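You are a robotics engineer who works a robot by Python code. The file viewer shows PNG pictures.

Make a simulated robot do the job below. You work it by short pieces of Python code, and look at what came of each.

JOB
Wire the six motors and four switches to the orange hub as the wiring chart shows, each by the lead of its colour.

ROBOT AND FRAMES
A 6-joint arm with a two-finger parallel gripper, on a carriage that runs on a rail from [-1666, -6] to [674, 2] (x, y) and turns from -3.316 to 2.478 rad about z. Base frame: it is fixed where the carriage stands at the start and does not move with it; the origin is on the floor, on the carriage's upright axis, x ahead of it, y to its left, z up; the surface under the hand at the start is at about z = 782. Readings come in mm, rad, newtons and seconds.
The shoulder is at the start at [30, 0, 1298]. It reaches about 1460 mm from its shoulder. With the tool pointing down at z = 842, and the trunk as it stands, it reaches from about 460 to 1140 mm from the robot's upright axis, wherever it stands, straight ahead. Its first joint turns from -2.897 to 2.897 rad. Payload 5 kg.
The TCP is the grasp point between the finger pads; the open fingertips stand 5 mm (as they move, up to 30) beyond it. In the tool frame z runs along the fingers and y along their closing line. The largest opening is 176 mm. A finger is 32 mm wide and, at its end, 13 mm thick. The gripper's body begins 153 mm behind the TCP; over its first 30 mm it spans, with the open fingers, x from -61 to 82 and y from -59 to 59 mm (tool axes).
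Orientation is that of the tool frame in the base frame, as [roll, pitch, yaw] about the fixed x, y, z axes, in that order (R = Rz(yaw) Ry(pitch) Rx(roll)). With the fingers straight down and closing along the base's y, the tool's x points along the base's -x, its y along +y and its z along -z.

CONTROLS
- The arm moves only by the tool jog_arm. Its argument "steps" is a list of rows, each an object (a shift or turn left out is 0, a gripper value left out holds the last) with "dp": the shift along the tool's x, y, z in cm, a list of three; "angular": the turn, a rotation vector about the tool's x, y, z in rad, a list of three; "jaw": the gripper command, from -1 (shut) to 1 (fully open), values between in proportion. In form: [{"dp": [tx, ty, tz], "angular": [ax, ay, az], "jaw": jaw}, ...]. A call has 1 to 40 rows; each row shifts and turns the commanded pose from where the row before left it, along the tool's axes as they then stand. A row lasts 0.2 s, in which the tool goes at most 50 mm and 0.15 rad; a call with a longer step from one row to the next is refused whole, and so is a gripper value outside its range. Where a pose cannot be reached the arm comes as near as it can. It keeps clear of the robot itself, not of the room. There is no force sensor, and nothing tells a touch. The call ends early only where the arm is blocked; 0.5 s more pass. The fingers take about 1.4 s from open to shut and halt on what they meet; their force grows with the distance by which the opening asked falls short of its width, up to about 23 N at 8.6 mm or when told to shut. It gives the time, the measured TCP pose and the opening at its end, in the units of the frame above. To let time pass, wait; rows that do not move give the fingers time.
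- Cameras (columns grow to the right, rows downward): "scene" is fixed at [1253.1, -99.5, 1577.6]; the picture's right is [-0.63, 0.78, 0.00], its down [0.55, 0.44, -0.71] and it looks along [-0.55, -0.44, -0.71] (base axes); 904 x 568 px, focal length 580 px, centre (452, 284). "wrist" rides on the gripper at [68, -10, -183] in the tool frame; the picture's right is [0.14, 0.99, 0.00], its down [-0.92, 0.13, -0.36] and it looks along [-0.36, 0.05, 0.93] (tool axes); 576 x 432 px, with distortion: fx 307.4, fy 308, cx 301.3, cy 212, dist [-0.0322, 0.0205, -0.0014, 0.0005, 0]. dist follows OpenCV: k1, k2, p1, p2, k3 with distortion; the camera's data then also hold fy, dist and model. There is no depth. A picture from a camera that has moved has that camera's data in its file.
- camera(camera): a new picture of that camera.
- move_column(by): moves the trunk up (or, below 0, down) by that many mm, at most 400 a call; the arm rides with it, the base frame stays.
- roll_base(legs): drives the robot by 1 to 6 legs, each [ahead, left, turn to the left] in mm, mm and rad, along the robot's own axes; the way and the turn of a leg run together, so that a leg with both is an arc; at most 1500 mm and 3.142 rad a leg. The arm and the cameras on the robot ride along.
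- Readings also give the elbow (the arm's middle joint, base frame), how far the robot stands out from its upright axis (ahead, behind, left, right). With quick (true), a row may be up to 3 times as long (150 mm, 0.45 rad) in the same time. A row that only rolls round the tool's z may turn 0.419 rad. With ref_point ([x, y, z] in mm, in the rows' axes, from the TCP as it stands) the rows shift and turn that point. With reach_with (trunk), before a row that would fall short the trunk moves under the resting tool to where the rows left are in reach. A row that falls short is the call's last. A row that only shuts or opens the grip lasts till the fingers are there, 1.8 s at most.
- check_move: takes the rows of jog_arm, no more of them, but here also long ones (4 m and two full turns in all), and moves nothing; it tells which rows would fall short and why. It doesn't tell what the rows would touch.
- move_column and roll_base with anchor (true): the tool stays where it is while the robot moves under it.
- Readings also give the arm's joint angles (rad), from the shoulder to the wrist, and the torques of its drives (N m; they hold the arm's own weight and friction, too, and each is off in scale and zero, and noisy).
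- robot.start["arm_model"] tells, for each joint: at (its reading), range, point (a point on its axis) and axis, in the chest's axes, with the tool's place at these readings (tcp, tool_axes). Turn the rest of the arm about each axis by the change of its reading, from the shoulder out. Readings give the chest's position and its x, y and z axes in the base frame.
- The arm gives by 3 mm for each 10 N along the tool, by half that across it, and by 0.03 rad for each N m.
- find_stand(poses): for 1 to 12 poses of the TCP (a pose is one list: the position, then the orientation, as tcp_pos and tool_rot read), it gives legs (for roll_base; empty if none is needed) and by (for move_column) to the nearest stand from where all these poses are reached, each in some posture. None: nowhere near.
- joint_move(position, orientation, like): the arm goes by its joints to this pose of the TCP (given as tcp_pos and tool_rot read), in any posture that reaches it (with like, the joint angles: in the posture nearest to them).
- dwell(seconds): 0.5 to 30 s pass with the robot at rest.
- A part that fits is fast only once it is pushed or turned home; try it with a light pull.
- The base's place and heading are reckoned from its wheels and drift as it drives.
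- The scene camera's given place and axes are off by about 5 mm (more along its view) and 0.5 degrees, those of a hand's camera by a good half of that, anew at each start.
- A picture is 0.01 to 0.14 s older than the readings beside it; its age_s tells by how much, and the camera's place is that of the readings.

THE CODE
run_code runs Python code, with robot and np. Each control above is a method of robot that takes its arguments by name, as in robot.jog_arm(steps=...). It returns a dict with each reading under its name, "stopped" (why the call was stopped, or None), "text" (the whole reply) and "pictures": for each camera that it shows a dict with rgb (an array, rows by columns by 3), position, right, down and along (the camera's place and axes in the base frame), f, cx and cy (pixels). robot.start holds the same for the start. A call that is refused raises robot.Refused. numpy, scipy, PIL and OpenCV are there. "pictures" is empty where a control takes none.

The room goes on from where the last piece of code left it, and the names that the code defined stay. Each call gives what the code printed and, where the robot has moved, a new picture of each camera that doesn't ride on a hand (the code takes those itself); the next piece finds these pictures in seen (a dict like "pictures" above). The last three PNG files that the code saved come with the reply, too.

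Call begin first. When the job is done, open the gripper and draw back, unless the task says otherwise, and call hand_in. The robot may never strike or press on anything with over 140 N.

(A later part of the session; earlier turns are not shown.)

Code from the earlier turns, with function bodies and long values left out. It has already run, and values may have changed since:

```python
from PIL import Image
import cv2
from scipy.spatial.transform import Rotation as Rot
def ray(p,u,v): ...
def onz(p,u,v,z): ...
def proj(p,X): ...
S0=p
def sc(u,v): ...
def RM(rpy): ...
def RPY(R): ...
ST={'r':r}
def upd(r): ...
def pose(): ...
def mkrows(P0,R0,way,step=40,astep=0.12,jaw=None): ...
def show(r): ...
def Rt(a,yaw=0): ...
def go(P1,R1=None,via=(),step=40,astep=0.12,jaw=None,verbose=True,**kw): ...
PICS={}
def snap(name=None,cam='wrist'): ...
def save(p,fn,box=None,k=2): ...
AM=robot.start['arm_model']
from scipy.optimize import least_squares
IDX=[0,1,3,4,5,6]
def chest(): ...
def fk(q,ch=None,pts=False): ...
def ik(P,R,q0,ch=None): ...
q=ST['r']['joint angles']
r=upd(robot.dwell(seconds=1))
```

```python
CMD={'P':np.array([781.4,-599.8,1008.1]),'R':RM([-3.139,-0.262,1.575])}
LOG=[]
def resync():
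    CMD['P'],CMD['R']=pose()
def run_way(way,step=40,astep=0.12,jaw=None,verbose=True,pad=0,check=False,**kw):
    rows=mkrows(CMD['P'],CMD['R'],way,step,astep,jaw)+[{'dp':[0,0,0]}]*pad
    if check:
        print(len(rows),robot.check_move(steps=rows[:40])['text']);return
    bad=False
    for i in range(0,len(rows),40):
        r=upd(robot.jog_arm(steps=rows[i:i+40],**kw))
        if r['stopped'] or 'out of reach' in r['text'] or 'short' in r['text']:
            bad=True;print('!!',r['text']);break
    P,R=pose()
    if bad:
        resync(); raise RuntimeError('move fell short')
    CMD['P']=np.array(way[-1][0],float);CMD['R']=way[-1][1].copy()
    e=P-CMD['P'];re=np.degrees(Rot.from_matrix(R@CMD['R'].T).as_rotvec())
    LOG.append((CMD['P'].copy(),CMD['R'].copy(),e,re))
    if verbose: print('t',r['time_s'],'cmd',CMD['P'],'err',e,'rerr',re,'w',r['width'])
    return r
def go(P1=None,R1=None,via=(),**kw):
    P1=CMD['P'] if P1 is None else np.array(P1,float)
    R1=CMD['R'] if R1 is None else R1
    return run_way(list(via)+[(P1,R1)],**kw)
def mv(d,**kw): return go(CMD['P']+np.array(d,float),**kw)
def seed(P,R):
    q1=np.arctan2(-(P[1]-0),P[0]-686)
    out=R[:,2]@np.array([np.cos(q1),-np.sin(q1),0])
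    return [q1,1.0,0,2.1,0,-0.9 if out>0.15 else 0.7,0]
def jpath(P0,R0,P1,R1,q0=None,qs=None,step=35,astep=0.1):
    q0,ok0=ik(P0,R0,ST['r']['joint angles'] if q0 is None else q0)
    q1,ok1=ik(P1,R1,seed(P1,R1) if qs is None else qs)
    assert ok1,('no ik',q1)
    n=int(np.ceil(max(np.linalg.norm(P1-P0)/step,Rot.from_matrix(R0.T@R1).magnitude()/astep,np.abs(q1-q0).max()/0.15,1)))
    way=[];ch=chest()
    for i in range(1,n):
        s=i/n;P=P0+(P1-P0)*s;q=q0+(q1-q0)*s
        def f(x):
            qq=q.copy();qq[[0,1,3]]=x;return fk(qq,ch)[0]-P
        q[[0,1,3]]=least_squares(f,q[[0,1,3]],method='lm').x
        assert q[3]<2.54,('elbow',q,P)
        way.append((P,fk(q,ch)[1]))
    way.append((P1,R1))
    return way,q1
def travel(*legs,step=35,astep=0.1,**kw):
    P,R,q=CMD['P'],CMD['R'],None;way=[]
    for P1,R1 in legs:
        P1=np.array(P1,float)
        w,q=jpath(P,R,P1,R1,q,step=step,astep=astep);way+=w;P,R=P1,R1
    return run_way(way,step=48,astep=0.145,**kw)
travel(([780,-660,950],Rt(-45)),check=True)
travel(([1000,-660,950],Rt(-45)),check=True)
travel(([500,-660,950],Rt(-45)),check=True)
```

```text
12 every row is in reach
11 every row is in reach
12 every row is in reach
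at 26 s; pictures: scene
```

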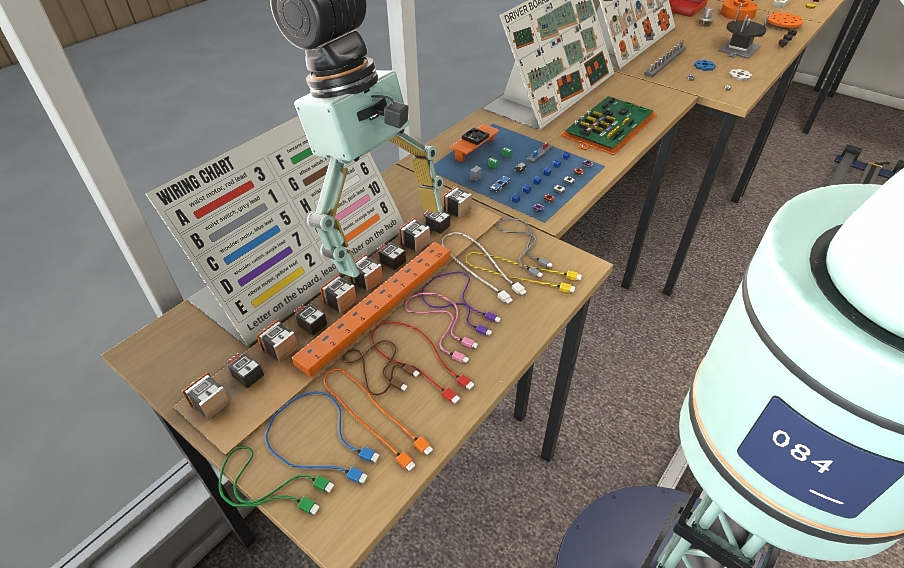

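```python
def onx(p,u,v,x):
    o,d=ray(p,u,v); return o+d*(x-o[0])/d[0]
print('chart top',onx(S0,146,193,979),onx(S0,341,94,561))
def snap(name=None,cam='wrist'):
    p=robot.camera(camera=cam)['pictures'][cam]
    p['tcp'],p['R']=pose(); p['width']=ST['r']['width'];p['cP']=CMD['P'].copy();p['cR']=CMD['R'].copy();p['q']=ST['r']['joint angles']
    if name: PICS[name]=p
    return p
def settle(t=0.5): upd(robot.dwell(seconds=t))
k=0
for x in [1080,980,880,780,680,580,480]:
    travel(([x,-700,910],Rt(8)));settle();snap('t%d'%x)
for x in [480,580,680,780,880,980,1080]:
    travel(([x,-700,900],Rt(-45)));settle();snap('i%d'%x)
save(PICS['t1080'],'1.png');save(PICS['t480'],'2.png');save(PICS['i780'],'3.png',k=2.5)
```

```text
chart top [ 979.   -930.79 1040.6 ] [ 561.   -937.24 1037.08]
t 28.6 cmd [1080. -700.  910.] err [-1.6  0.4  2.3] rerr [ 0.25  0.43 -0.21] w 176.1
t 30.1 cmd [ 980. -700.  910.] err [-1.2  1.5  2.5] rerr [-0.15 -0.66 -0.31] w 176.1
t 31.6 cmd [ 880. -700.  910.] err [1.2 0.3 1.9] rerr [-0.15 -0.66 -0.31] w 176.1
t 33.1 cmd [ 780. -700.  910.] err [-2.4  1.  -1.3] rerr [-0.15 -0.66 -0.31] w 176.1
t 34.6 cmd [ 680. -700.  910.] err [-0.3 -0.7  0.2] rerr [-0.09 -0.71 -0.32] w 176.1
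t 36.1 cmd [ 580. -700.  910.] err [ 1.6  0.5 -0.4] rerr [-0.15 -0.66 -0.42] w 176.1
t 37.6 cmd [ 480. -700.  910.] err [ 1.2  0.5 -0.3] rerr [-0.09 -0.6  -0.24] w 176.1
t 40.8 cmd [ 480. -700.  900.] err [-0.5  0.4  0.3] rerr [ 0.14  0.19 -0.23] w 176.1
t 42.4 cmd [ 580. -700.  900.] err [ 0.4  1.  -1.5] rerr [ 0.14  0.15 -0.48] w 176.1
t 43.9 cmd [ 680. -700.  900.] err [ 0.2 -0.4 -1.7] rerr [ 0.19  0.06 -0.34] w 176.1
t 45.4 cmd [ 780. -700.  900.] err [-2.3 -1.6  0.7] rerr [ 0.19  0.06 -0.34] w 176.1
t 46.9 cmd [ 880. -700.  900.] err [-2.6 -0.9  3. ] rerr [ 0.08  0.15 -0.53] w 176.1
t 48.4 cmd [ 980. -700.  900.] err [0.9 1.4 1.2] rerr [ 0.02  0.19 -0.58] w 176.1
t 49.9 cmd [1080. -700.  900.] err [-1.7 -1.3  0.9] rerr [ 0.14  0.27 -0.77] w 176.1
at 50 s; pictures: scene, 1.png, 2.png, 3.png
```

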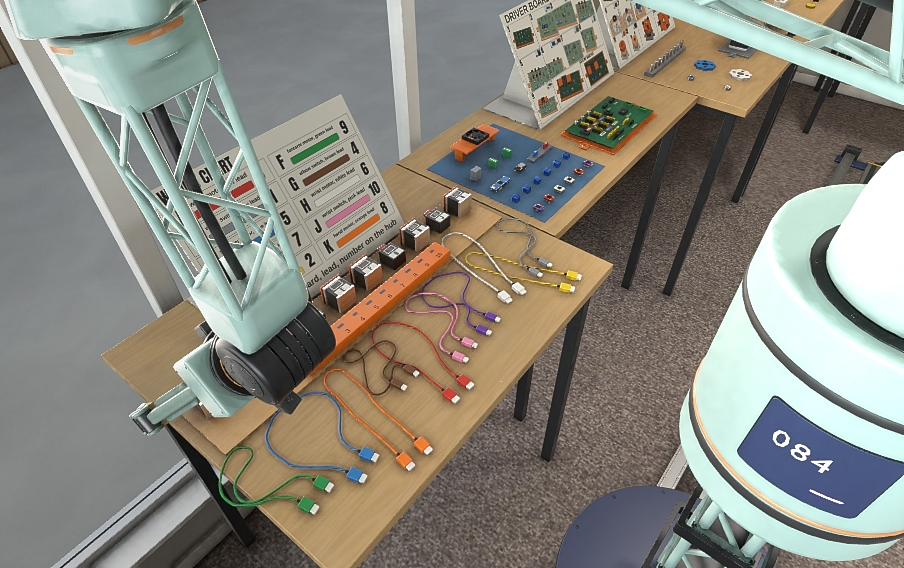

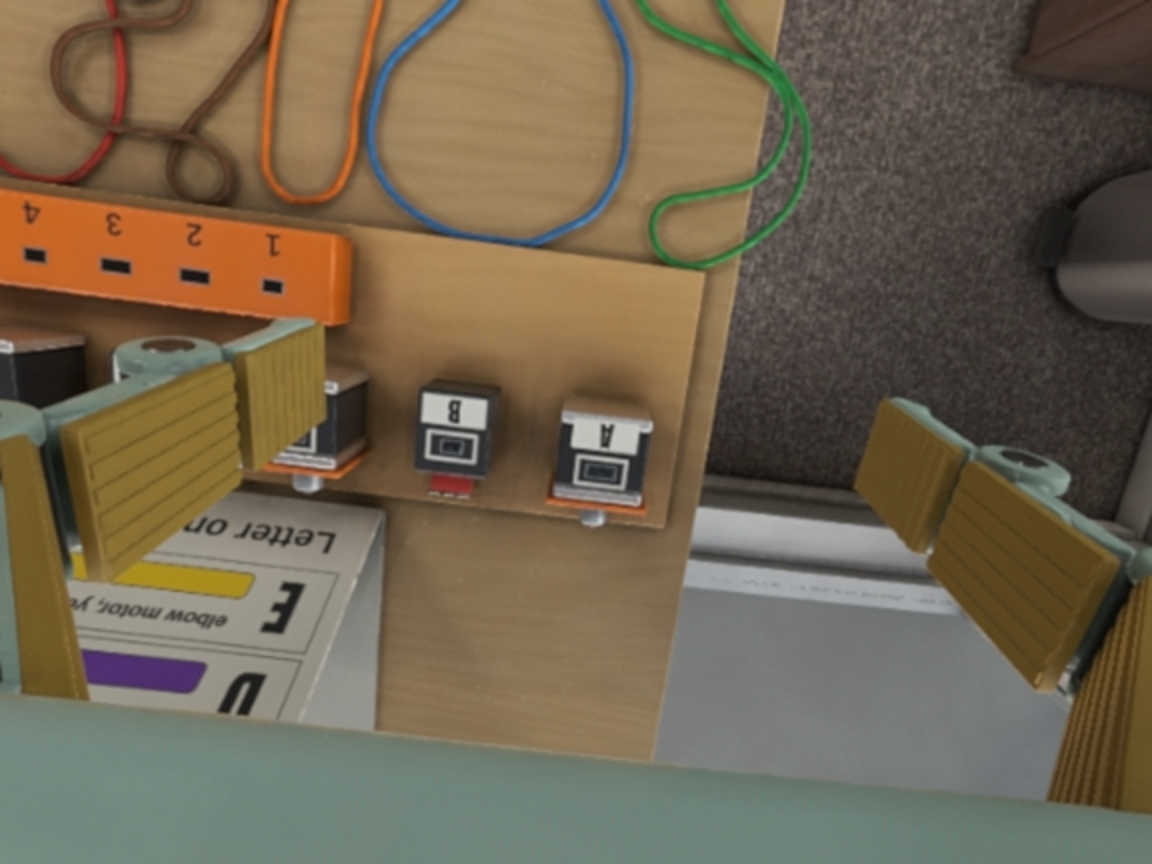

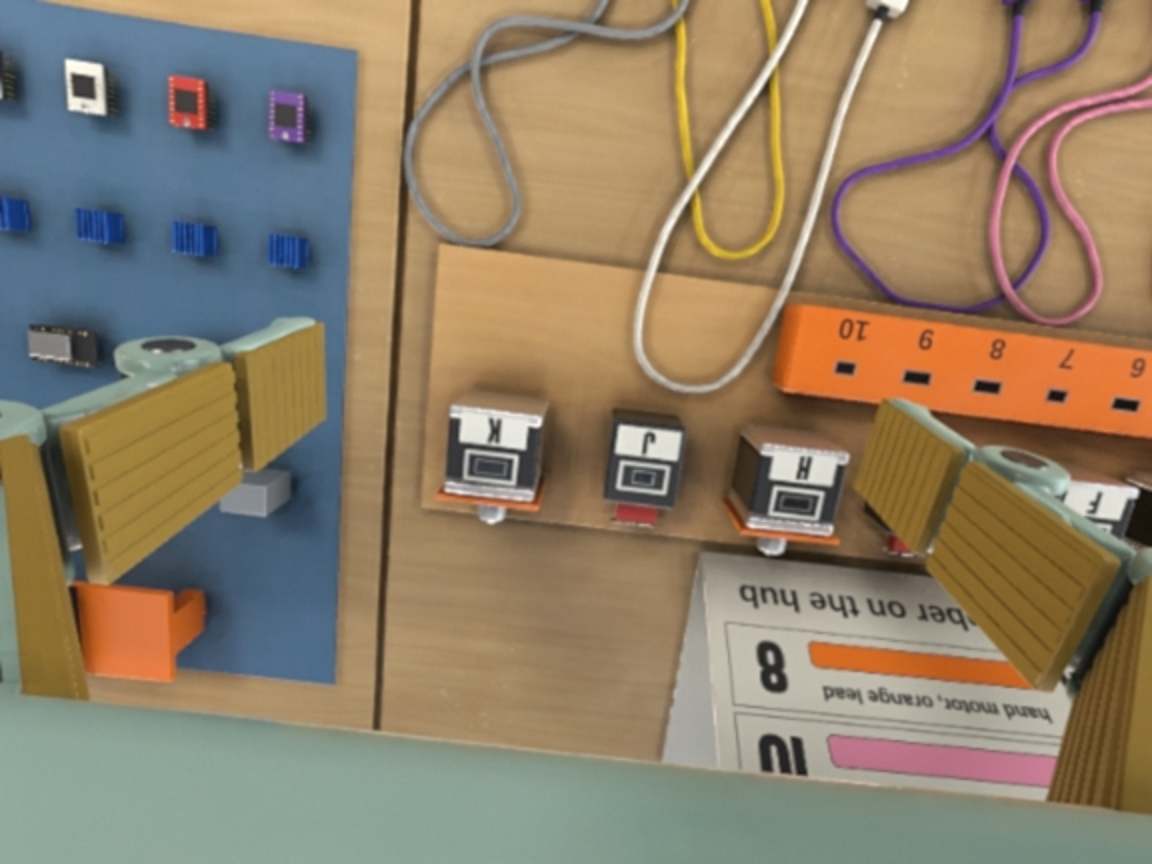

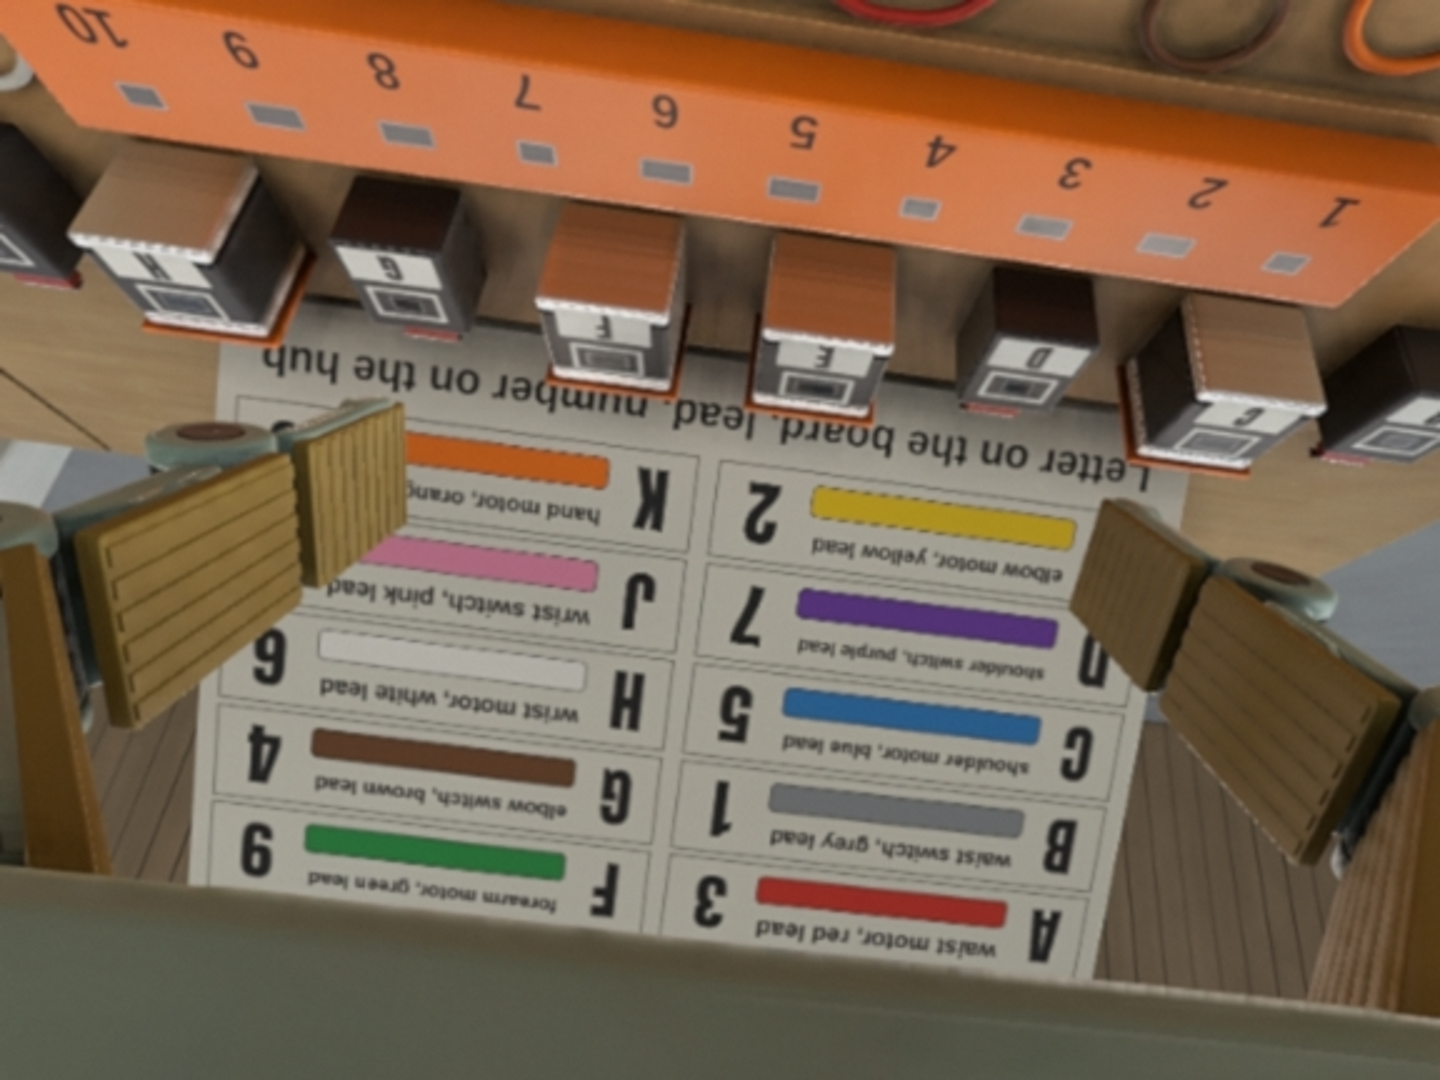

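```python
def tri(obs):
    A=np.zeros((3,3));b=np.zeros(3)
    for p,u,v in obs:
        o,d=ray(p,u,v);M=np.eye(3)-np.outer(d,d);A+=M;b+=M@o
    return np.linalg.solve(A,b)
i780={'10':(142,97),'1':(1286,262),'H':(180,302),'G':(402,303),'F':(608,358),'E':(815,388),'D':(1020,386),'C':(1220,443),'B':(1398,440)}
a1={'H':(239,775),'G':(421,783),'F':(582,816),'E':(748,835),'D':(905,838),'C':(1070,870),'B':(1208,871),'10':(320,621),'1':(1040,710)}
PT={}
for k in i780:
    PT[k]=tri([(PICS['i780'],i780[k][0]/2.5-.5,i780[k][1]/2.5-.5),(PICS['a1'],a1[k][0]/2.5-.5,a1[k][1]/2.5-.5)]);print(k,PT[k])
zm=np.mean([PT[k][2] for k in 'HFEC']);zs=np.mean([PT[k][2] for k in 'GDB'])
PT['A']=onz(PICS['t1080'],598/2-.5,470/2-.5,zm);PT['K']=onz(PICS['t480'],490/2-.5,466/2-.5,zm);PT['J']=onz(PICS['t480'],643/2-.5,477/2-.5,zs)
for i in range(2,10): PT[str(i)]=PT['1']+(PT['10']-PT['1'])*(i-1)/9
print({k:PT[k] for k in 'AJK'})
def plane_img(p,O,ex,ey,w,h,s=8,interp=cv2.INTER_CUBIC):
    # image of the plane through O, ex to the right, ey downward, w x h mm
    gx,gy=np.meshgrid((np.arange(int(w*s))+.5)/s-w/2,(np.arange(int(h*s))+.5)/s-h/2)
    X=np.array(O,float)+gx[...,None]*np.array(ex,float)+gy[...,None]*np.array(ey,float)
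    uv=proj(p,X.reshape(-1,3)).reshape(*gx.shape,2).astype(np.float32)
    return cv2.remap(p['rgb'],uv[...,0],uv[...,1],interp)
def top(p,O,w,h,s=8): return plane_img(p,O,[-1,0,0],[0,1,0],w,h,s)  # as seen from the robot: far is up
rows=[]
for ks,pre in [('ABCDE','t'),('ABCDE','i'),('FGHJK','t'),('FGHJK','i'),('12345','t'),('12345','i')]:
    row=[]
    for k in ks:
        x=min([480,580,680,780,880,980,1080],key=lambda x:abs(x-PT[k][0]))
        row.append(top(PICS[pre+str(x)],PT[k],40,26,8))
    rows.append(np.hstack(row))
Image.fromarray(np.vstack(rows)).save('1.png')
```

```text
10 [ 597.11 -683.94  805.27]
1 [ 926.69 -684.18  802.44]
H [ 576.91 -749.85  824.01]
G [ 649.76 -749.2   812.35]
F [ 723.98 -750.27  822.88]
E [ 797.16 -749.68  823.98]
D [ 871.27 -749.19  811.18]
C [ 945.32 -749.51  823.57]
B [1018.15 -749.36  811.26]
{'A': array([1083.18, -744.16,  823.61]), 'J': array([ 507.84, -747.51,  811.59]), 'K': array([ 434.19, -747.44,  823.61])}
at 50 s; pictures: 1.png
```

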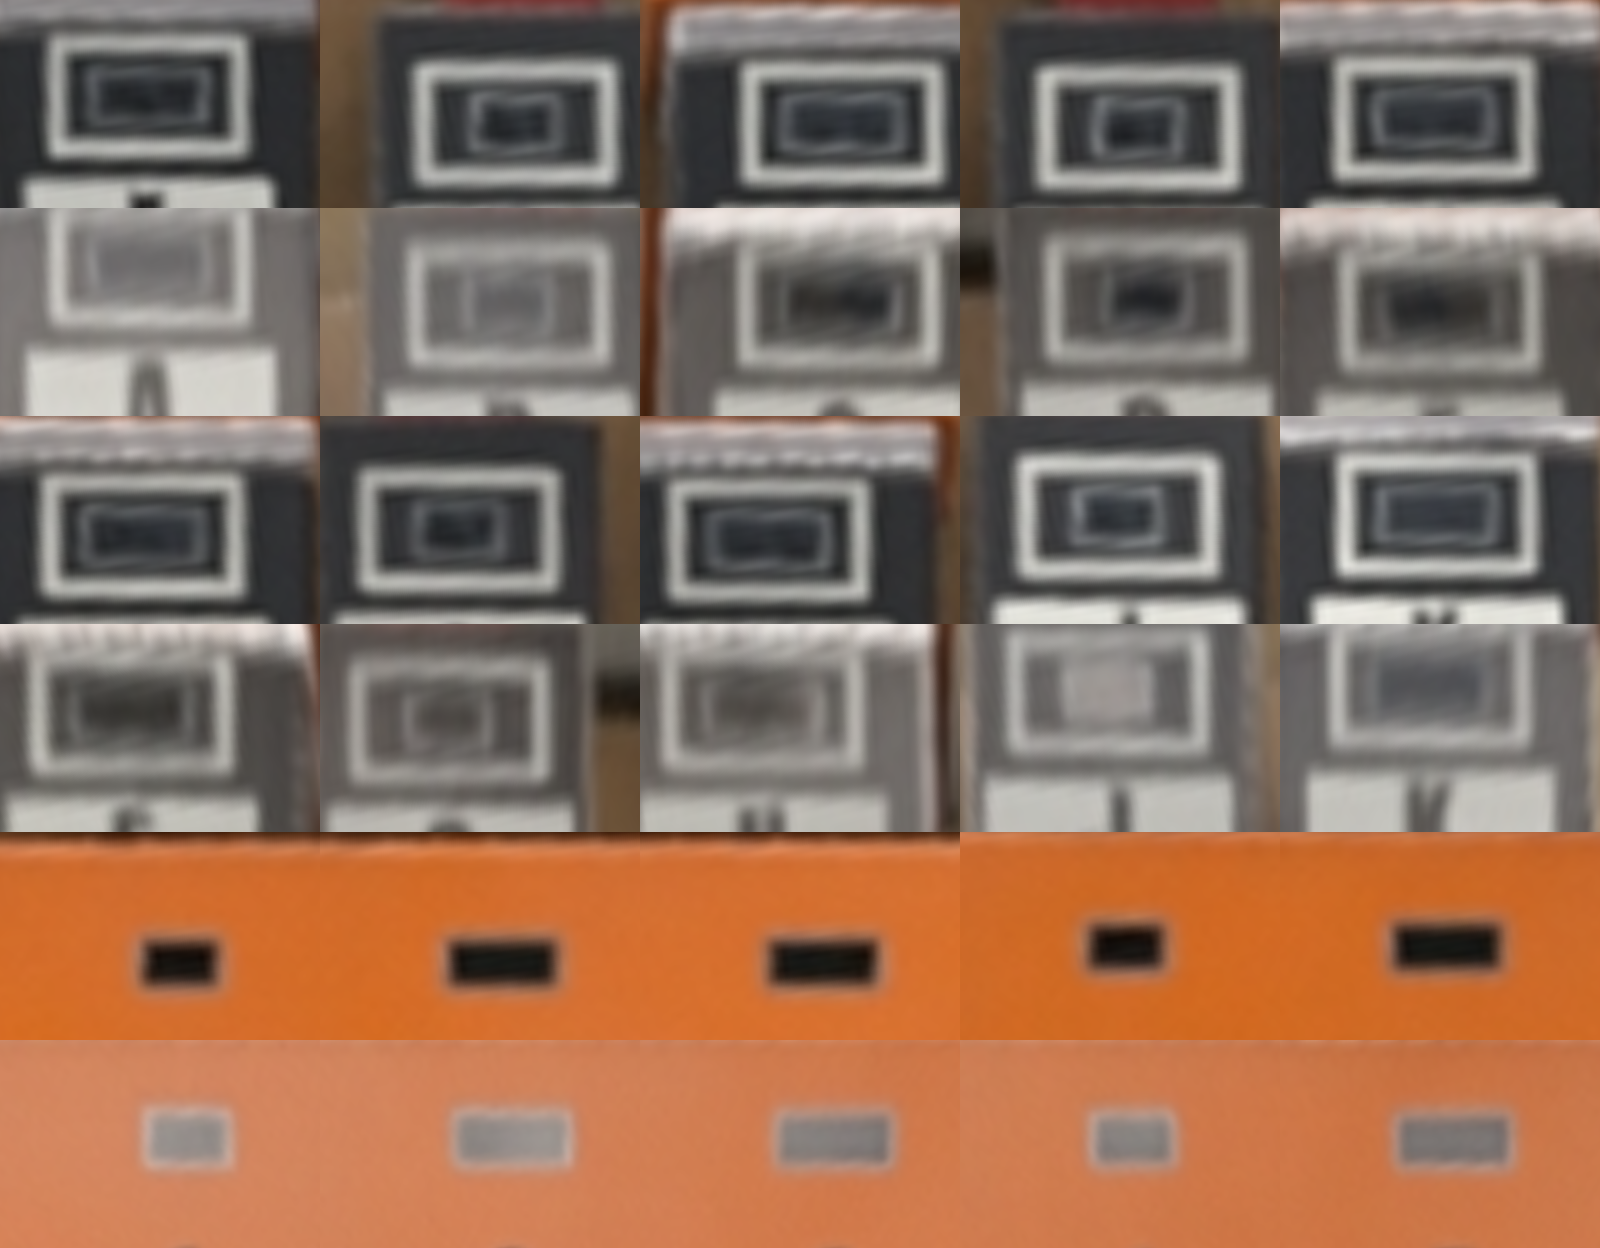

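```python
BIG=set('ACEFHK')|{'2','3','5','6','8','9'}
DEV='ABCDEFGHJK';HUB=[str(i) for i in range(1,11)]
def rect_t(w,h,W,H,s):
    gx=(np.arange(int(W*s))+.5)/s-W/2;gy=(np.arange(int(H*s))+.5)/s-H/2
    return np.outer(np.clip((h/2-abs(gy))*s+.5,0,1),np.clip((w/2-abs(gx))*s+.5,0,1)).astype(np.float32)
def peak(m):
    j,i=np.unravel_index(m.argmax(),m.shape)
    if not(0<i<m.shape[1]-1 and 0<j<m.shape[0]-1): return i,j,-1
    dx=.5*(m[j,i-1]-m[j,i+1])/(m[j,i-1]-2*m[j,i]+m[j,i+1]-1e-12);dy=.5*(m[j-1,i]-m[j+1,i])/(m[j-1,i]-2*m[j,i]+m[j+1,i]-1e-12)
    return i+dx,j+dy,m[j,i]
def detect(p,k,X,rng=8,s=6):
    uv=proj(p,X)[0]
    if not(18<uv[0]<558 and 12<uv[1]<345+0.09*uv[0]-12): return None
    if k in DEV:
        W,H=28,18
        T=rect_t(25.4,15.6,W,H,s)-rect_t(21,11.2,W,H,s)
        im=top(p,X,W+2*rng,H+2*rng,s).astype(np.float32).mean(2)
    else:
        W,H=22,14
        T=rect_t(14.6 if k in BIG else 10.6,7,W,H,s)
        im=top(p,X,W+2*rng,H+2*rng,s).astype(np.float32);im=-(im[...,0]-im[...,2])
    T=cv2.GaussianBlur(T,(0,0),0.6*s)
    i,j,sc_=peak(cv2.matchTemplate(im,T,cv2.TM_CCOEFF_NORMED))
    Y=np.array(X)+[-(i/s-rng),j/s-rng,0]
    return proj(p,Y)[0],sc_,Y
def alldet(names,P=lambda p:p,rng=8):
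    O=[]
    for n in names:
        p=P(PICS[n]);s=''
        for k in list(DEV)+HUB:
            d=detect(p,k,PT[k],rng)
            if d is not None and d[1]>(0.72 if k in DEV else 0.93): O.append((n,k,d[0]));s+=' %s:%.2f'%(k,d[1])
        print(n,s)
    return O
names=[n for n in PICS if n[0] in 'ti']+['a1','a2']
OBS=alldet(names)
# nominal mount
p=PICS['t780'];print(p['R'].T@(p['position']-p['tcp']),p['R'].T@np.array([p['right'],p['down'],p['along']]).T)
M=[(q['R'].T@(q['position']-q['tcp']),q['R'].T@np.array([q['right'],q['down'],q['along']]).T) for q in PICS.values()]
print(np.array([m[0] for m in M]))
MT0=np.mean([m[0] for m in M],0);MR0=Rot.from_matrix([m[1] for m in M]).mean().as_matrix()
```

```text
t1080  A:0.95 B:0.96 1:0.98 2:0.98 3:0.98 4:0.98
t980  A:0.97 B:0.95 C:0.95 D:0.96 1:0.98 2:0.98 3:0.98 4:0.98 5:0.98 6:0.98
t880  B:0.75 C:0.95 D:0.95 E:0.94 1:0.98 2:0.98 3:0.98 4:0.98 5:0.98 6:0.98 7:0.98 8:0.98 9:0.98
t780  D:0.96 E:0.95 F:0.95 G:0.84 1:0.97 2:0.98 3:0.98 4:0.98 5:0.98 6:0.98 7:0.98 8:0.98 9:0.98 10:0.98
t680  E:0.96 F:0.96 G:0.96 H:0.95 1:0.97 2:0.97 3:0.98 4:0.97 5:0.98 6:0.98 7:0.98 8:0.98 9:0.98 10:0.98
t580  G:0.95 H:0.94 J:0.95 4:0.97 5:0.97 6:0.98 7:0.98 8:0.98 9:0.98 10:0.98
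t480  H:0.95 J:0.95 K:0.94 7:0.97 8:0.98 9:0.98 10:0.98
i480  G:0.93 H:0.79 K:0.75 9:0.98 10:0.98
i580  E:0.76 F:0.80 G:0.94 H:0.75 J:0.93 K:0.78 6:0.97 7:0.98 8:0.98 9:0.98 10:0.98
i680  D:0.92 E:0.79 F:0.83 G:0.92 H:0.76 J:0.93 3:0.97 4:0.97 5:0.98 6:0.98 7:0.98 8:0.98 9:0.99 10:0.98
i780  C:0.80 D:0.92 E:0.81 G:0.92 H:0.79 1:0.97 2:0.98 3:0.98 4:0.98 5:0.98 6:0.98 7:0.99 8:0.99 9:0.98 10:0.98
i880  A:0.73 B:0.94 C:0.84 D:0.92 E:0.78 F:0.73 G:0.93 1:0.98 2:0.98 3:0.98 4:0.98 5:0.98 6:0.98 7:0.98
i980  A:0.86 B:0.94 C:0.80 D:0.94 E:0.78 1:0.98 2:0.98 3:0.98 4:0.98 5:0.98
i1080  A:0.81 B:0.94
a1  B:0.96 C:0.94 D:0.96 E:0.96 F:0.95 G:0.96 H:0.91 1:0.96 2:0.97 3:0.97 4:0.97 5:0.97 6:0.97 7:0.97 8:0.97 9:0.97 10:0.97
a2  D:0.96 E:0.95 F:0.96 G:0.94 2:0.98 3:0.98 4:0.98 5:0.98 6:0.98 7:0.98 8:0.98 10:0.98
[  67.18  -11.65 -182.4 ] [[ 0.14 -0.92 -0.36]
 [ 0.99  0.13  0.05]
 [-0.   -0.36  0.93]]
[[  68.11   -8.97 -184.57]
 [  67.88   -9.48 -183.57]
 [  67.46  -10.16 -183.07]
 [  67.32   -7.95 -183.19]
 [  68.04  -10.17 -181.28]
 [  66.25   -9.18 -182.74]
 [  69.3    -9.73 -182.48]
 [  67.18  -11.65 -182.4 ]
 [  67.2    -9.88 -184.47]
 [  69.65  -11.01 -183.37]
 [  68.74  -10.81 -182.72]
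 [  67.91  -10.02 -182.87]
 [  67.41   -9.62 -182.95]
 [  67.34  -10.22 -182.73]
 [  67.99   -8.77 -181.55]
 [  69.32  -10.19 -182.96]
 [  67.52   -9.99 -182.19]
 [  68.15   -9.77 -183.24]]
at 50 s; pictures: none, as the robot has not moved
```

```python
def camR(p): return np.array([p['right'],p['down'],p['along']]).T
def withcam(p,C,Rc):
    q=dict(p);q['position']=C;q['right'],q['down'],q['along']=Rc[:,0],Rc[:,1],Rc[:,2];return q
def toolof(p):
    Rc=Rot.from_matrix(camR(p)).as_matrix();R=Rc@MR0.T;P=p['position']-R@MT0
    return (P+p['tcp'])/2,Rot.from_matrix([R,p['R']]).mean().as_matrix()
KEYS=list(DEV)+HUB
def ba(names,OBS,sp=0.7,sr=0.12):
    T0={n:toolof(PICS[n]) for n in names};nk=len(KEYS)
    by={n:([KEYS.index(k) for m,k,uv in OBS if m==n],np.array([uv for m,k,uv in OBS if m==n])) for n in names}
    wt={n:np.array([1/0.25 if (k in 'ACEFHK' and n[0]=='i') else 1/0.1 for m,k,uv in OBS if m==n])[:,None] for n in names}
    def un(x):
        mt=MT0+x[:3];mr=MR0@Rot.from_rotvec(np.radians(x[3:6])).as_matrix();X=x[6:6+3*nk].reshape(-1,3);D=x[6+3*nk:].reshape(-1,6);cams={}
        for n,d in zip(names,D):
            P=T0[n][0]+d[:3];R=Rot.from_rotvec(np.radians(d[3:])).as_matrix()@T0[n][1]
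            cams[n]=withcam(PICS[n],P+R@mt,R@mr)
        return mt,mr,X,D,cams
    def f(x):
        mt,mr,X,D,cams=un(x);res=[x[:3]/3,x[3:6]/0.35,(D/np.array([sp]*3+[sr]*3)).ravel()]
        for n in names: res.append(((proj(cams[n],X[by[n][0]])-by[n][1])*wt[n]).ravel())
        return np.concatenate(res)
    x0=np.r_[np.zeros(6),np.array([PT[k] for k in KEYS]).ravel(),np.zeros(6*len(names))]
    s=least_squares(f,x0,loss='soft_l1',f_scale=2)
    mt,mr,X,D,cams=un(s.x)
    cov=np.linalg.inv(s.jac.T@s.jac);print('mount',s.x[:6],'sd',np.sqrt(np.diag(cov))[:6])
    for n,d in zip(names,D): print(n,d,'rms',np.sqrt(((proj(cams[n],X[by[n][0]])-by[n][1])**2).mean()).round(3))
    return mt,mr,X,cams
MT,MR,X,cams=ba(names,OBS)
for k,x in zip(KEYS,X): PT[k]=x;print(k,x)
```

```text
mount [-2.16 -0.09  0.63  0.15 -0.18 -0.09] sd [0.88 3.   0.59 0.26 0.06 0.05]
t1080 [ 0.3  -0.03  0.57 -0.01  0.09  0.01] rms 0.016
t980 [ 0.26 -0.21 -0.29  0.01 -0.05 -0.07] rms 0.024
t880 [-0.26 -0.09 -0.15  0.    0.02  0.07] rms 0.025
t780 [-1.08  0.36  0.11  0.05 -0.03  0.01] rms 0.033
t680 [-0.11  0.15  0.28  0.03 -0.06 -0.01] rms 0.031
t580 [-0.06  0.08  0.37  0.03 -0.06 -0.02] rms 0.018
t480 [1.02 0.07 0.13 0.01 0.   0.  ] rms 0.031
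i480 [ 0.38 -0.24 -0.1  -0.04 -0.03 -0.03] rms 0.031
i580 [-0.35 -0.13 -0.1  -0.08 -0.02  0.05] rms 0.039
i680 [-0.79  0.11  0.58 -0.09  0.02 -0.01] rms 0.045
i780 [ 0.62  0.23  0.46 -0.09 -0.01 -0.03] rms 0.047
i880 [ 0.58  0.24 -0.51  0.    0.02 -0.06] rms 0.058
i980 [-0.92 -0.44 -0.1  -0.03 -0.   -0.01] rms 0.048
i1080 [ 0.52  0.3  -0.05  0.02 -0.03 -0.01] rms 0.069
a1 [ 0.23  0.26 -0.    0.04  0.02  0.05] rms 0.033
a2 [-0.51 -0.73 -1.82  0.23  0.04  0.06] rms 0.047
A [1083.66 -745.5   828.47]
B [1011.64 -745.83  816.48]
C [ 939.63 -746.13  828.49]
D [ 867.63 -746.4   816.55]
E [ 795.68 -746.67  828.55]
F [ 723.69 -746.96  828.52]
G [ 651.69 -747.22  816.6 ]
H [ 579.79 -747.5   828.57]
J [ 507.84 -747.82  816.45]
K [ 435.87 -748.11  828.37]
1 [ 921.42 -682.24  808.27]
2 [ 885.32 -682.35  808.38]
3 [ 849.38 -682.52  808.3 ]
4 [ 813.41 -682.65  808.4 ]
5 [ 777.38 -682.8   808.32]
6 [ 741.48 -682.95  808.29]
7 [ 705.46 -683.09  808.35]
8 [ 669.47 -683.27  808.27]
9 [ 633.49 -683.38  808.37]
10 [ 597.53 -683.53  808.27]
at 50 s; pictures: none, as the robot has not moved
```

```python
def cal(p):
    P,R=toolof(p);q=withcam(p,P+R@MT,R@MR);q['TP'],q['TR']=P,R;return q
def J(w): return 2*w/176-1
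def grip(w,pad=1):
    r=upd(robot.jog_arm(steps=[{'jaw':float(np.clip(J(w),-1,1))}]+[{'dp':[0,0,0]}]*pad));return r['width']
travel(([800,-560,960],Rt(20)))
ims=[]
for w in [100,40,28,17,0]:
    print(w,grip(w,3));settle();p=snap('f%d'%w);snap('fs%d'%w,'scene')
    if w<100: ims.append(cv2.resize(p['rgb'][120:330,180:420],None,fx=3.3,fy=3.3,interpolation=cv2.INTER_CUBIC))
Image.fromarray(np.vstack([np.hstack(ims[:2]),np.hstack(ims[2:])])).save('1.png')
c=proj(S0,CMD['P'])[0].astype(int);print(c)
Image.fromarray(np.hstack([cv2.resize(PICS['fs%d'%w]['rgb'][c[1]-90:c[1]+40,c[0]-50:c[0]+50],None,fx=5,fy=5,interpolation=cv2.INTER_CUBIC) for w in (100,28,0)])).save('2.png')
```

```text
t 53.3 cmd [ 800. -560.  960.] err [-0.3 -0.5 -2. ] rerr [-0.06 -0.09 -0.36] w 176.1
100 99.8
40 39.8
28 28.3
17 17.2
0 0.2
[403 272]
at 63 s; pictures: scene, 1.png, 2.png
```

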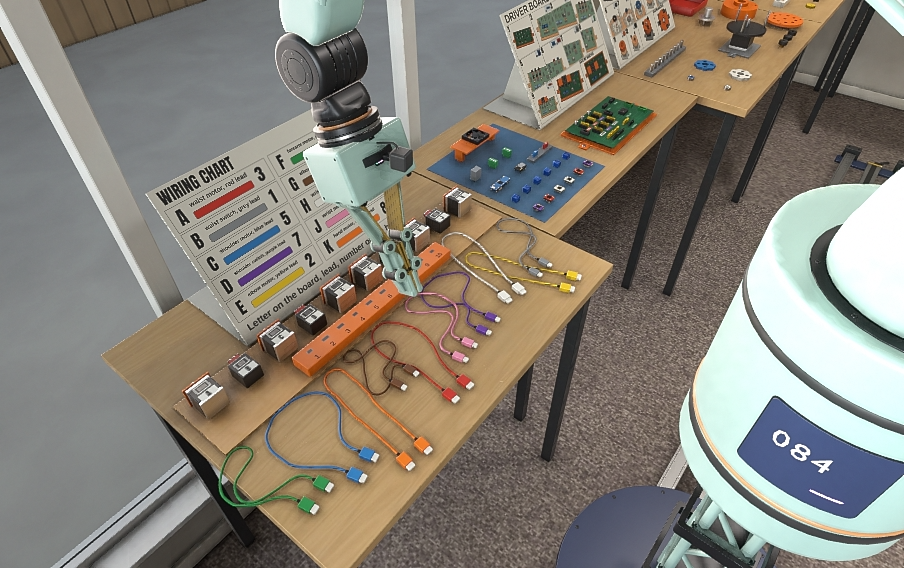

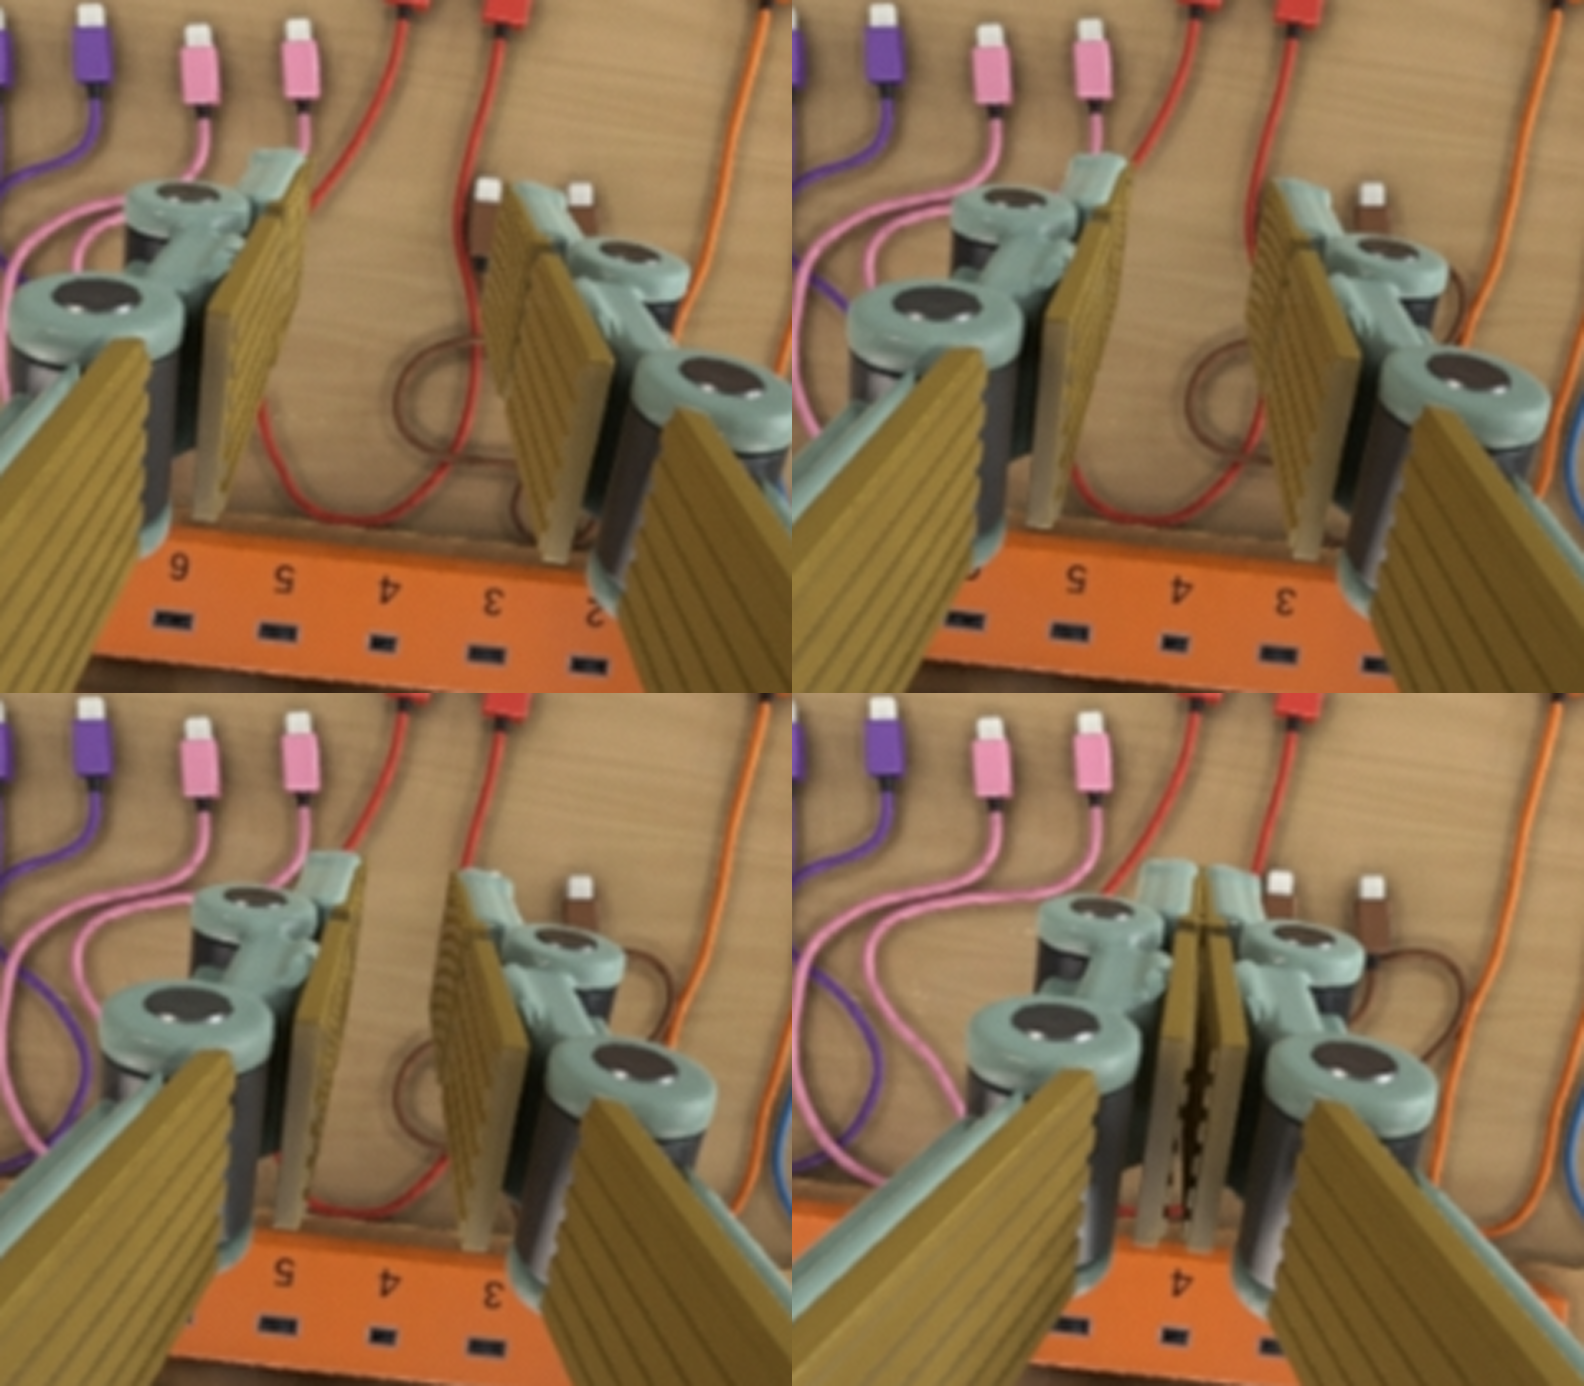

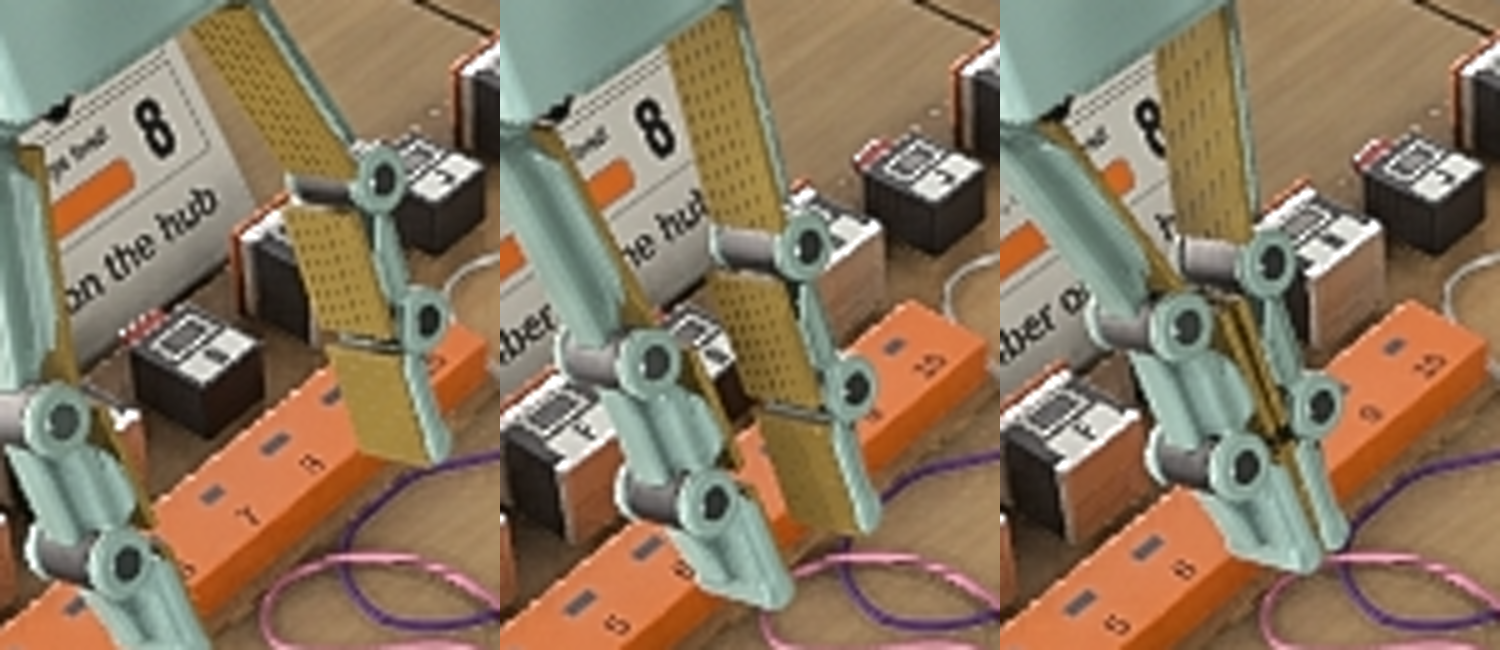

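```python
TC=withcam(PICS['f17'],MT,MR)   # camera in tool frame
for w,pts in [(39.8,[(306,153),(512,182)]),(28.3,[(338,160),(478,179)]),(17.2,[(364,165),(455,177)]),(0,[(410,172)])]:
    print(w,[onx(TC,180+u/3.3-.5,120+v/3.3-.5,16) for u,v in pts])
print('open',[onx(TC,u/2.5-.5,v/2.5-.5,16) for u,v in [(404,404),(1108,500)]],[onx(TC,u/2.5-.5,v/2.5-.5,-16) for u,v in [(406,526),(1071,605)]])
def ony(p,u,v,y):
    o,d=ray(p,u,v); return o+d*(y-o[1])/d[1]
print('open by y',[ony(TC,u/2.5-.5,v/2.5-.5,y) for u,v,y in [(404,404,-88),(1108,500,88),(406,526,-88),(1071,605,88),(296,446,-88),(316,588,-88)]])
# scene camera refinement from the known sockets
def pnp(p,keys,uvs,sp=5,sr=0.5,sig=0.2):
    X=np.array([PT[k] for k in keys]);uvs=np.array(uvs);C0=np.array(p['position'],float);R0=Rot.from_matrix(camR(p)).as_matrix()
    mk=lambda x:withcam(p,C0+x[:3],Rot.from_rotvec(np.radians(x[3:])).as_matrix()@R0)
    s=least_squares(lambda x:np.r_[x[:3]/sp,x[3:]/sr,((proj(mk(x),X)-uvs)/sig).ravel()],np.zeros(6),loss='soft_l1',f_scale=2)
    return mk(s.x),s.x,np.sqrt(((proj(mk(s.x),X)-uvs)**2).mean())
Image.fromarray(np.vstack([top(S0,[760,-700,808.3],760,160,2),top(S0,[760,-700,828.5],760,160,2)])).save('1.png')
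```

```text
39.8 [array([ 16.  , -24.21,  29.21]), array([16.  , 19.93, 28.6 ])]
28.3 [array([ 16.  , -17.25,  26.87]), array([16.  , 12.49, 27.08])]
17.2 [array([ 16.  , -11.71,  25.6 ]), array([16.  ,  7.53, 26.04])]
0 [array([16.  , -2.02, 24.99])]
open [array([ 16.  , -89.91,   2.15]), array([16.  , 86.99,  1.93])] [array([-16.  , -90.13,   1.97]), array([-16.  ,  88.49,   6.46])]
open by y [array([ 17.19, -88.  ,  -2.25]), array([15.48, 88.  ,  3.84]), array([-13.83, -88.  ,  -2.92]), array([-15.59,  88.  ,   5.52]), array([ 19.07, -88.  , -48.05]), array([-11.04, -88.  , -45.1 ])]
at 63 s; pictures: 1.png
```

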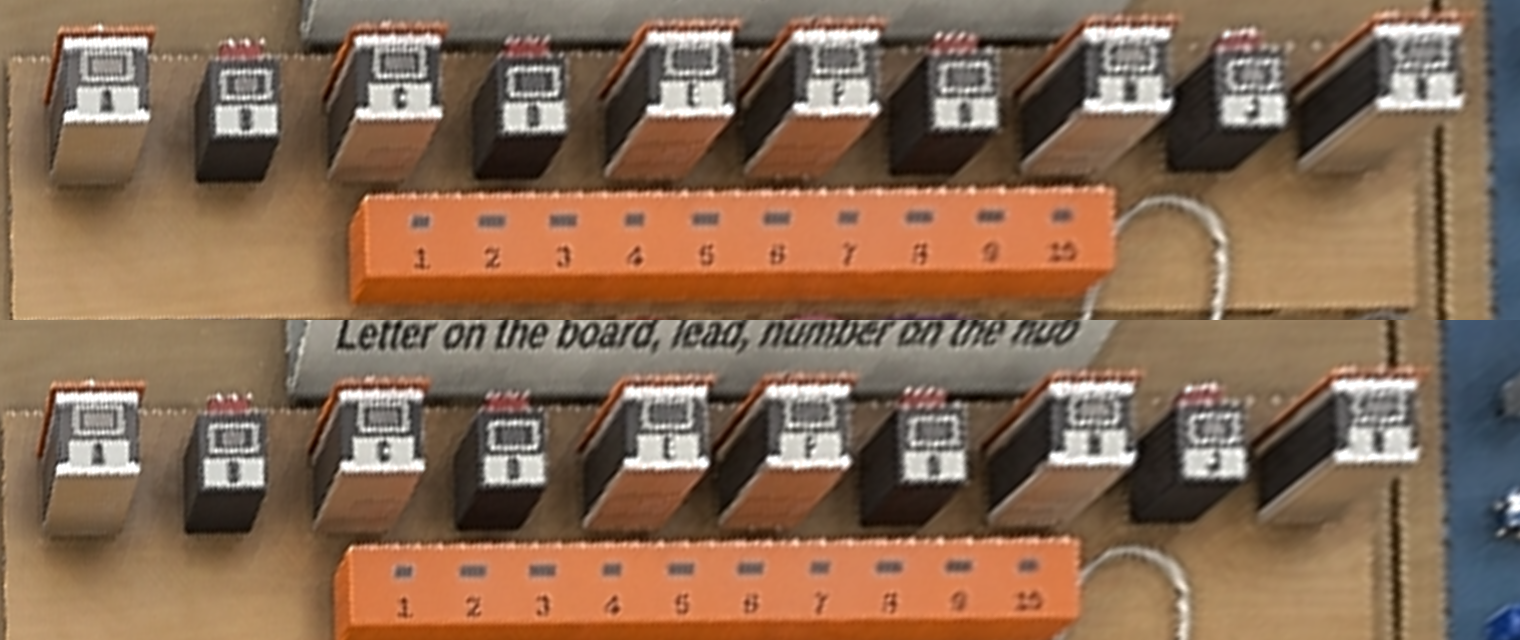

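```python
grip(150)
for n,P,R in [('y1',[800,-690,920],Rt(15,60)),('y2',[800,-700,920],Rt(10,-60)),('y3',[700,-690,900],Rt(15,-90)),('y4',[850,-700,900],Rt(15,90))]:
    try:
        travel((P,R));settle();snap(n)
    except Exception as e: print(n,e)
travel(([850,-600,920],Rt(20)))
for x in [1080,940,800,660,520]:
    travel(([x,-510,870],Rt(25)));settle();snap('p%d'%x)
for x in [520,660,800,940,1080]:
    travel(([x,-480,870],Rt(55)));settle();snap('q%d'%x)
travel(([800,-600,880],Rt(-20)));settle();snap('r800')
save(PICS['p1080'],'1.png');save(PICS['q800'],'2.png');save(PICS['r800'],'3.png')
```

```text
t 67.3 cmd [ 800. -690.  920.] err [-0.8 -0.5  0.7] rerr [ 0.25 -0.07 -0.35] w 149.8
t 72.4 cmd [ 800. -700.  920.] err [-0.3 -1.   0. ] rerr [-0.07  0.06 -0.15] w 149.8
t 74.7 cmd [ 700. -690.  900.] err [-0.9  0.8  1.3] rerr [-0.03 -0.07 -0.01] w 149.8
t 82.1 cmd [ 850. -700.  900.] err [0.  0.7 1. ] rerr [-0.03 -0.1   0.04] w 149.8
t 86.3 cmd [ 850. -600.  920.] err [0.  0.4 0.6] rerr [ 0.17 -0.02 -0.28] w 149.8
t 88.4 cmd [1080. -510.  870.] err [ 1.9 -1.7  2.6] rerr [-0.13  0.39 -0.21] w 149.8
t 90.2 cmd [ 940. -510.  870.] err [ 0.3 -1.3 -0.7] rerr [ 0.04 -0.45 -0.48] w 149.8
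t 92.0 cmd [ 800. -510.  870.] err [1.2 0.9 2.5] rerr [-0.02 -0.19 -0.25] w 149.8
t 93.9 cmd [ 660. -510.  870.] err [-2.2  2.2  0. ] rerr [ 0.1  -0.39 -0.29] w 149.8
t 95.7 cmd [ 520. -510.  870.] err [1.7 1.6 1.6] rerr [-0.08 -0.86 -0.5 ] w 149.8
t 97.8 cmd [ 520. -480.  870.] err [-0.2  0.   1.2] rerr [-0.17 -0.15 -0.26] w 149.8
t 99.5 cmd [ 660. -480.  870.] err [ 0.4 -0.1  1.7] rerr [0.   0.25 0.54] w 149.8
t 101.2 cmd [ 800. -480.  870.] err [0.9 1.3 2.5] rerr [0.18 0.31 0.46] w 149.8
t 102.9 cmd [ 940. -480.  870.] err [-1.4  1.8  0.5] rerr [0.12 0.31 0.58] w 149.8
t 104.6 cmd [1080. -480.  870.] err [-0.2 -1.5 -0.4] rerr [0.06 0.28 0.47] w 149.8
t 108.5 cmd [ 800. -600.  880.] err [-1.2 -0.4  1.9] rerr [ 0.23 -0.03 -0.03] w 149.8
at 109 s; pictures: scene, 1.png, 2.png, 3.png
```

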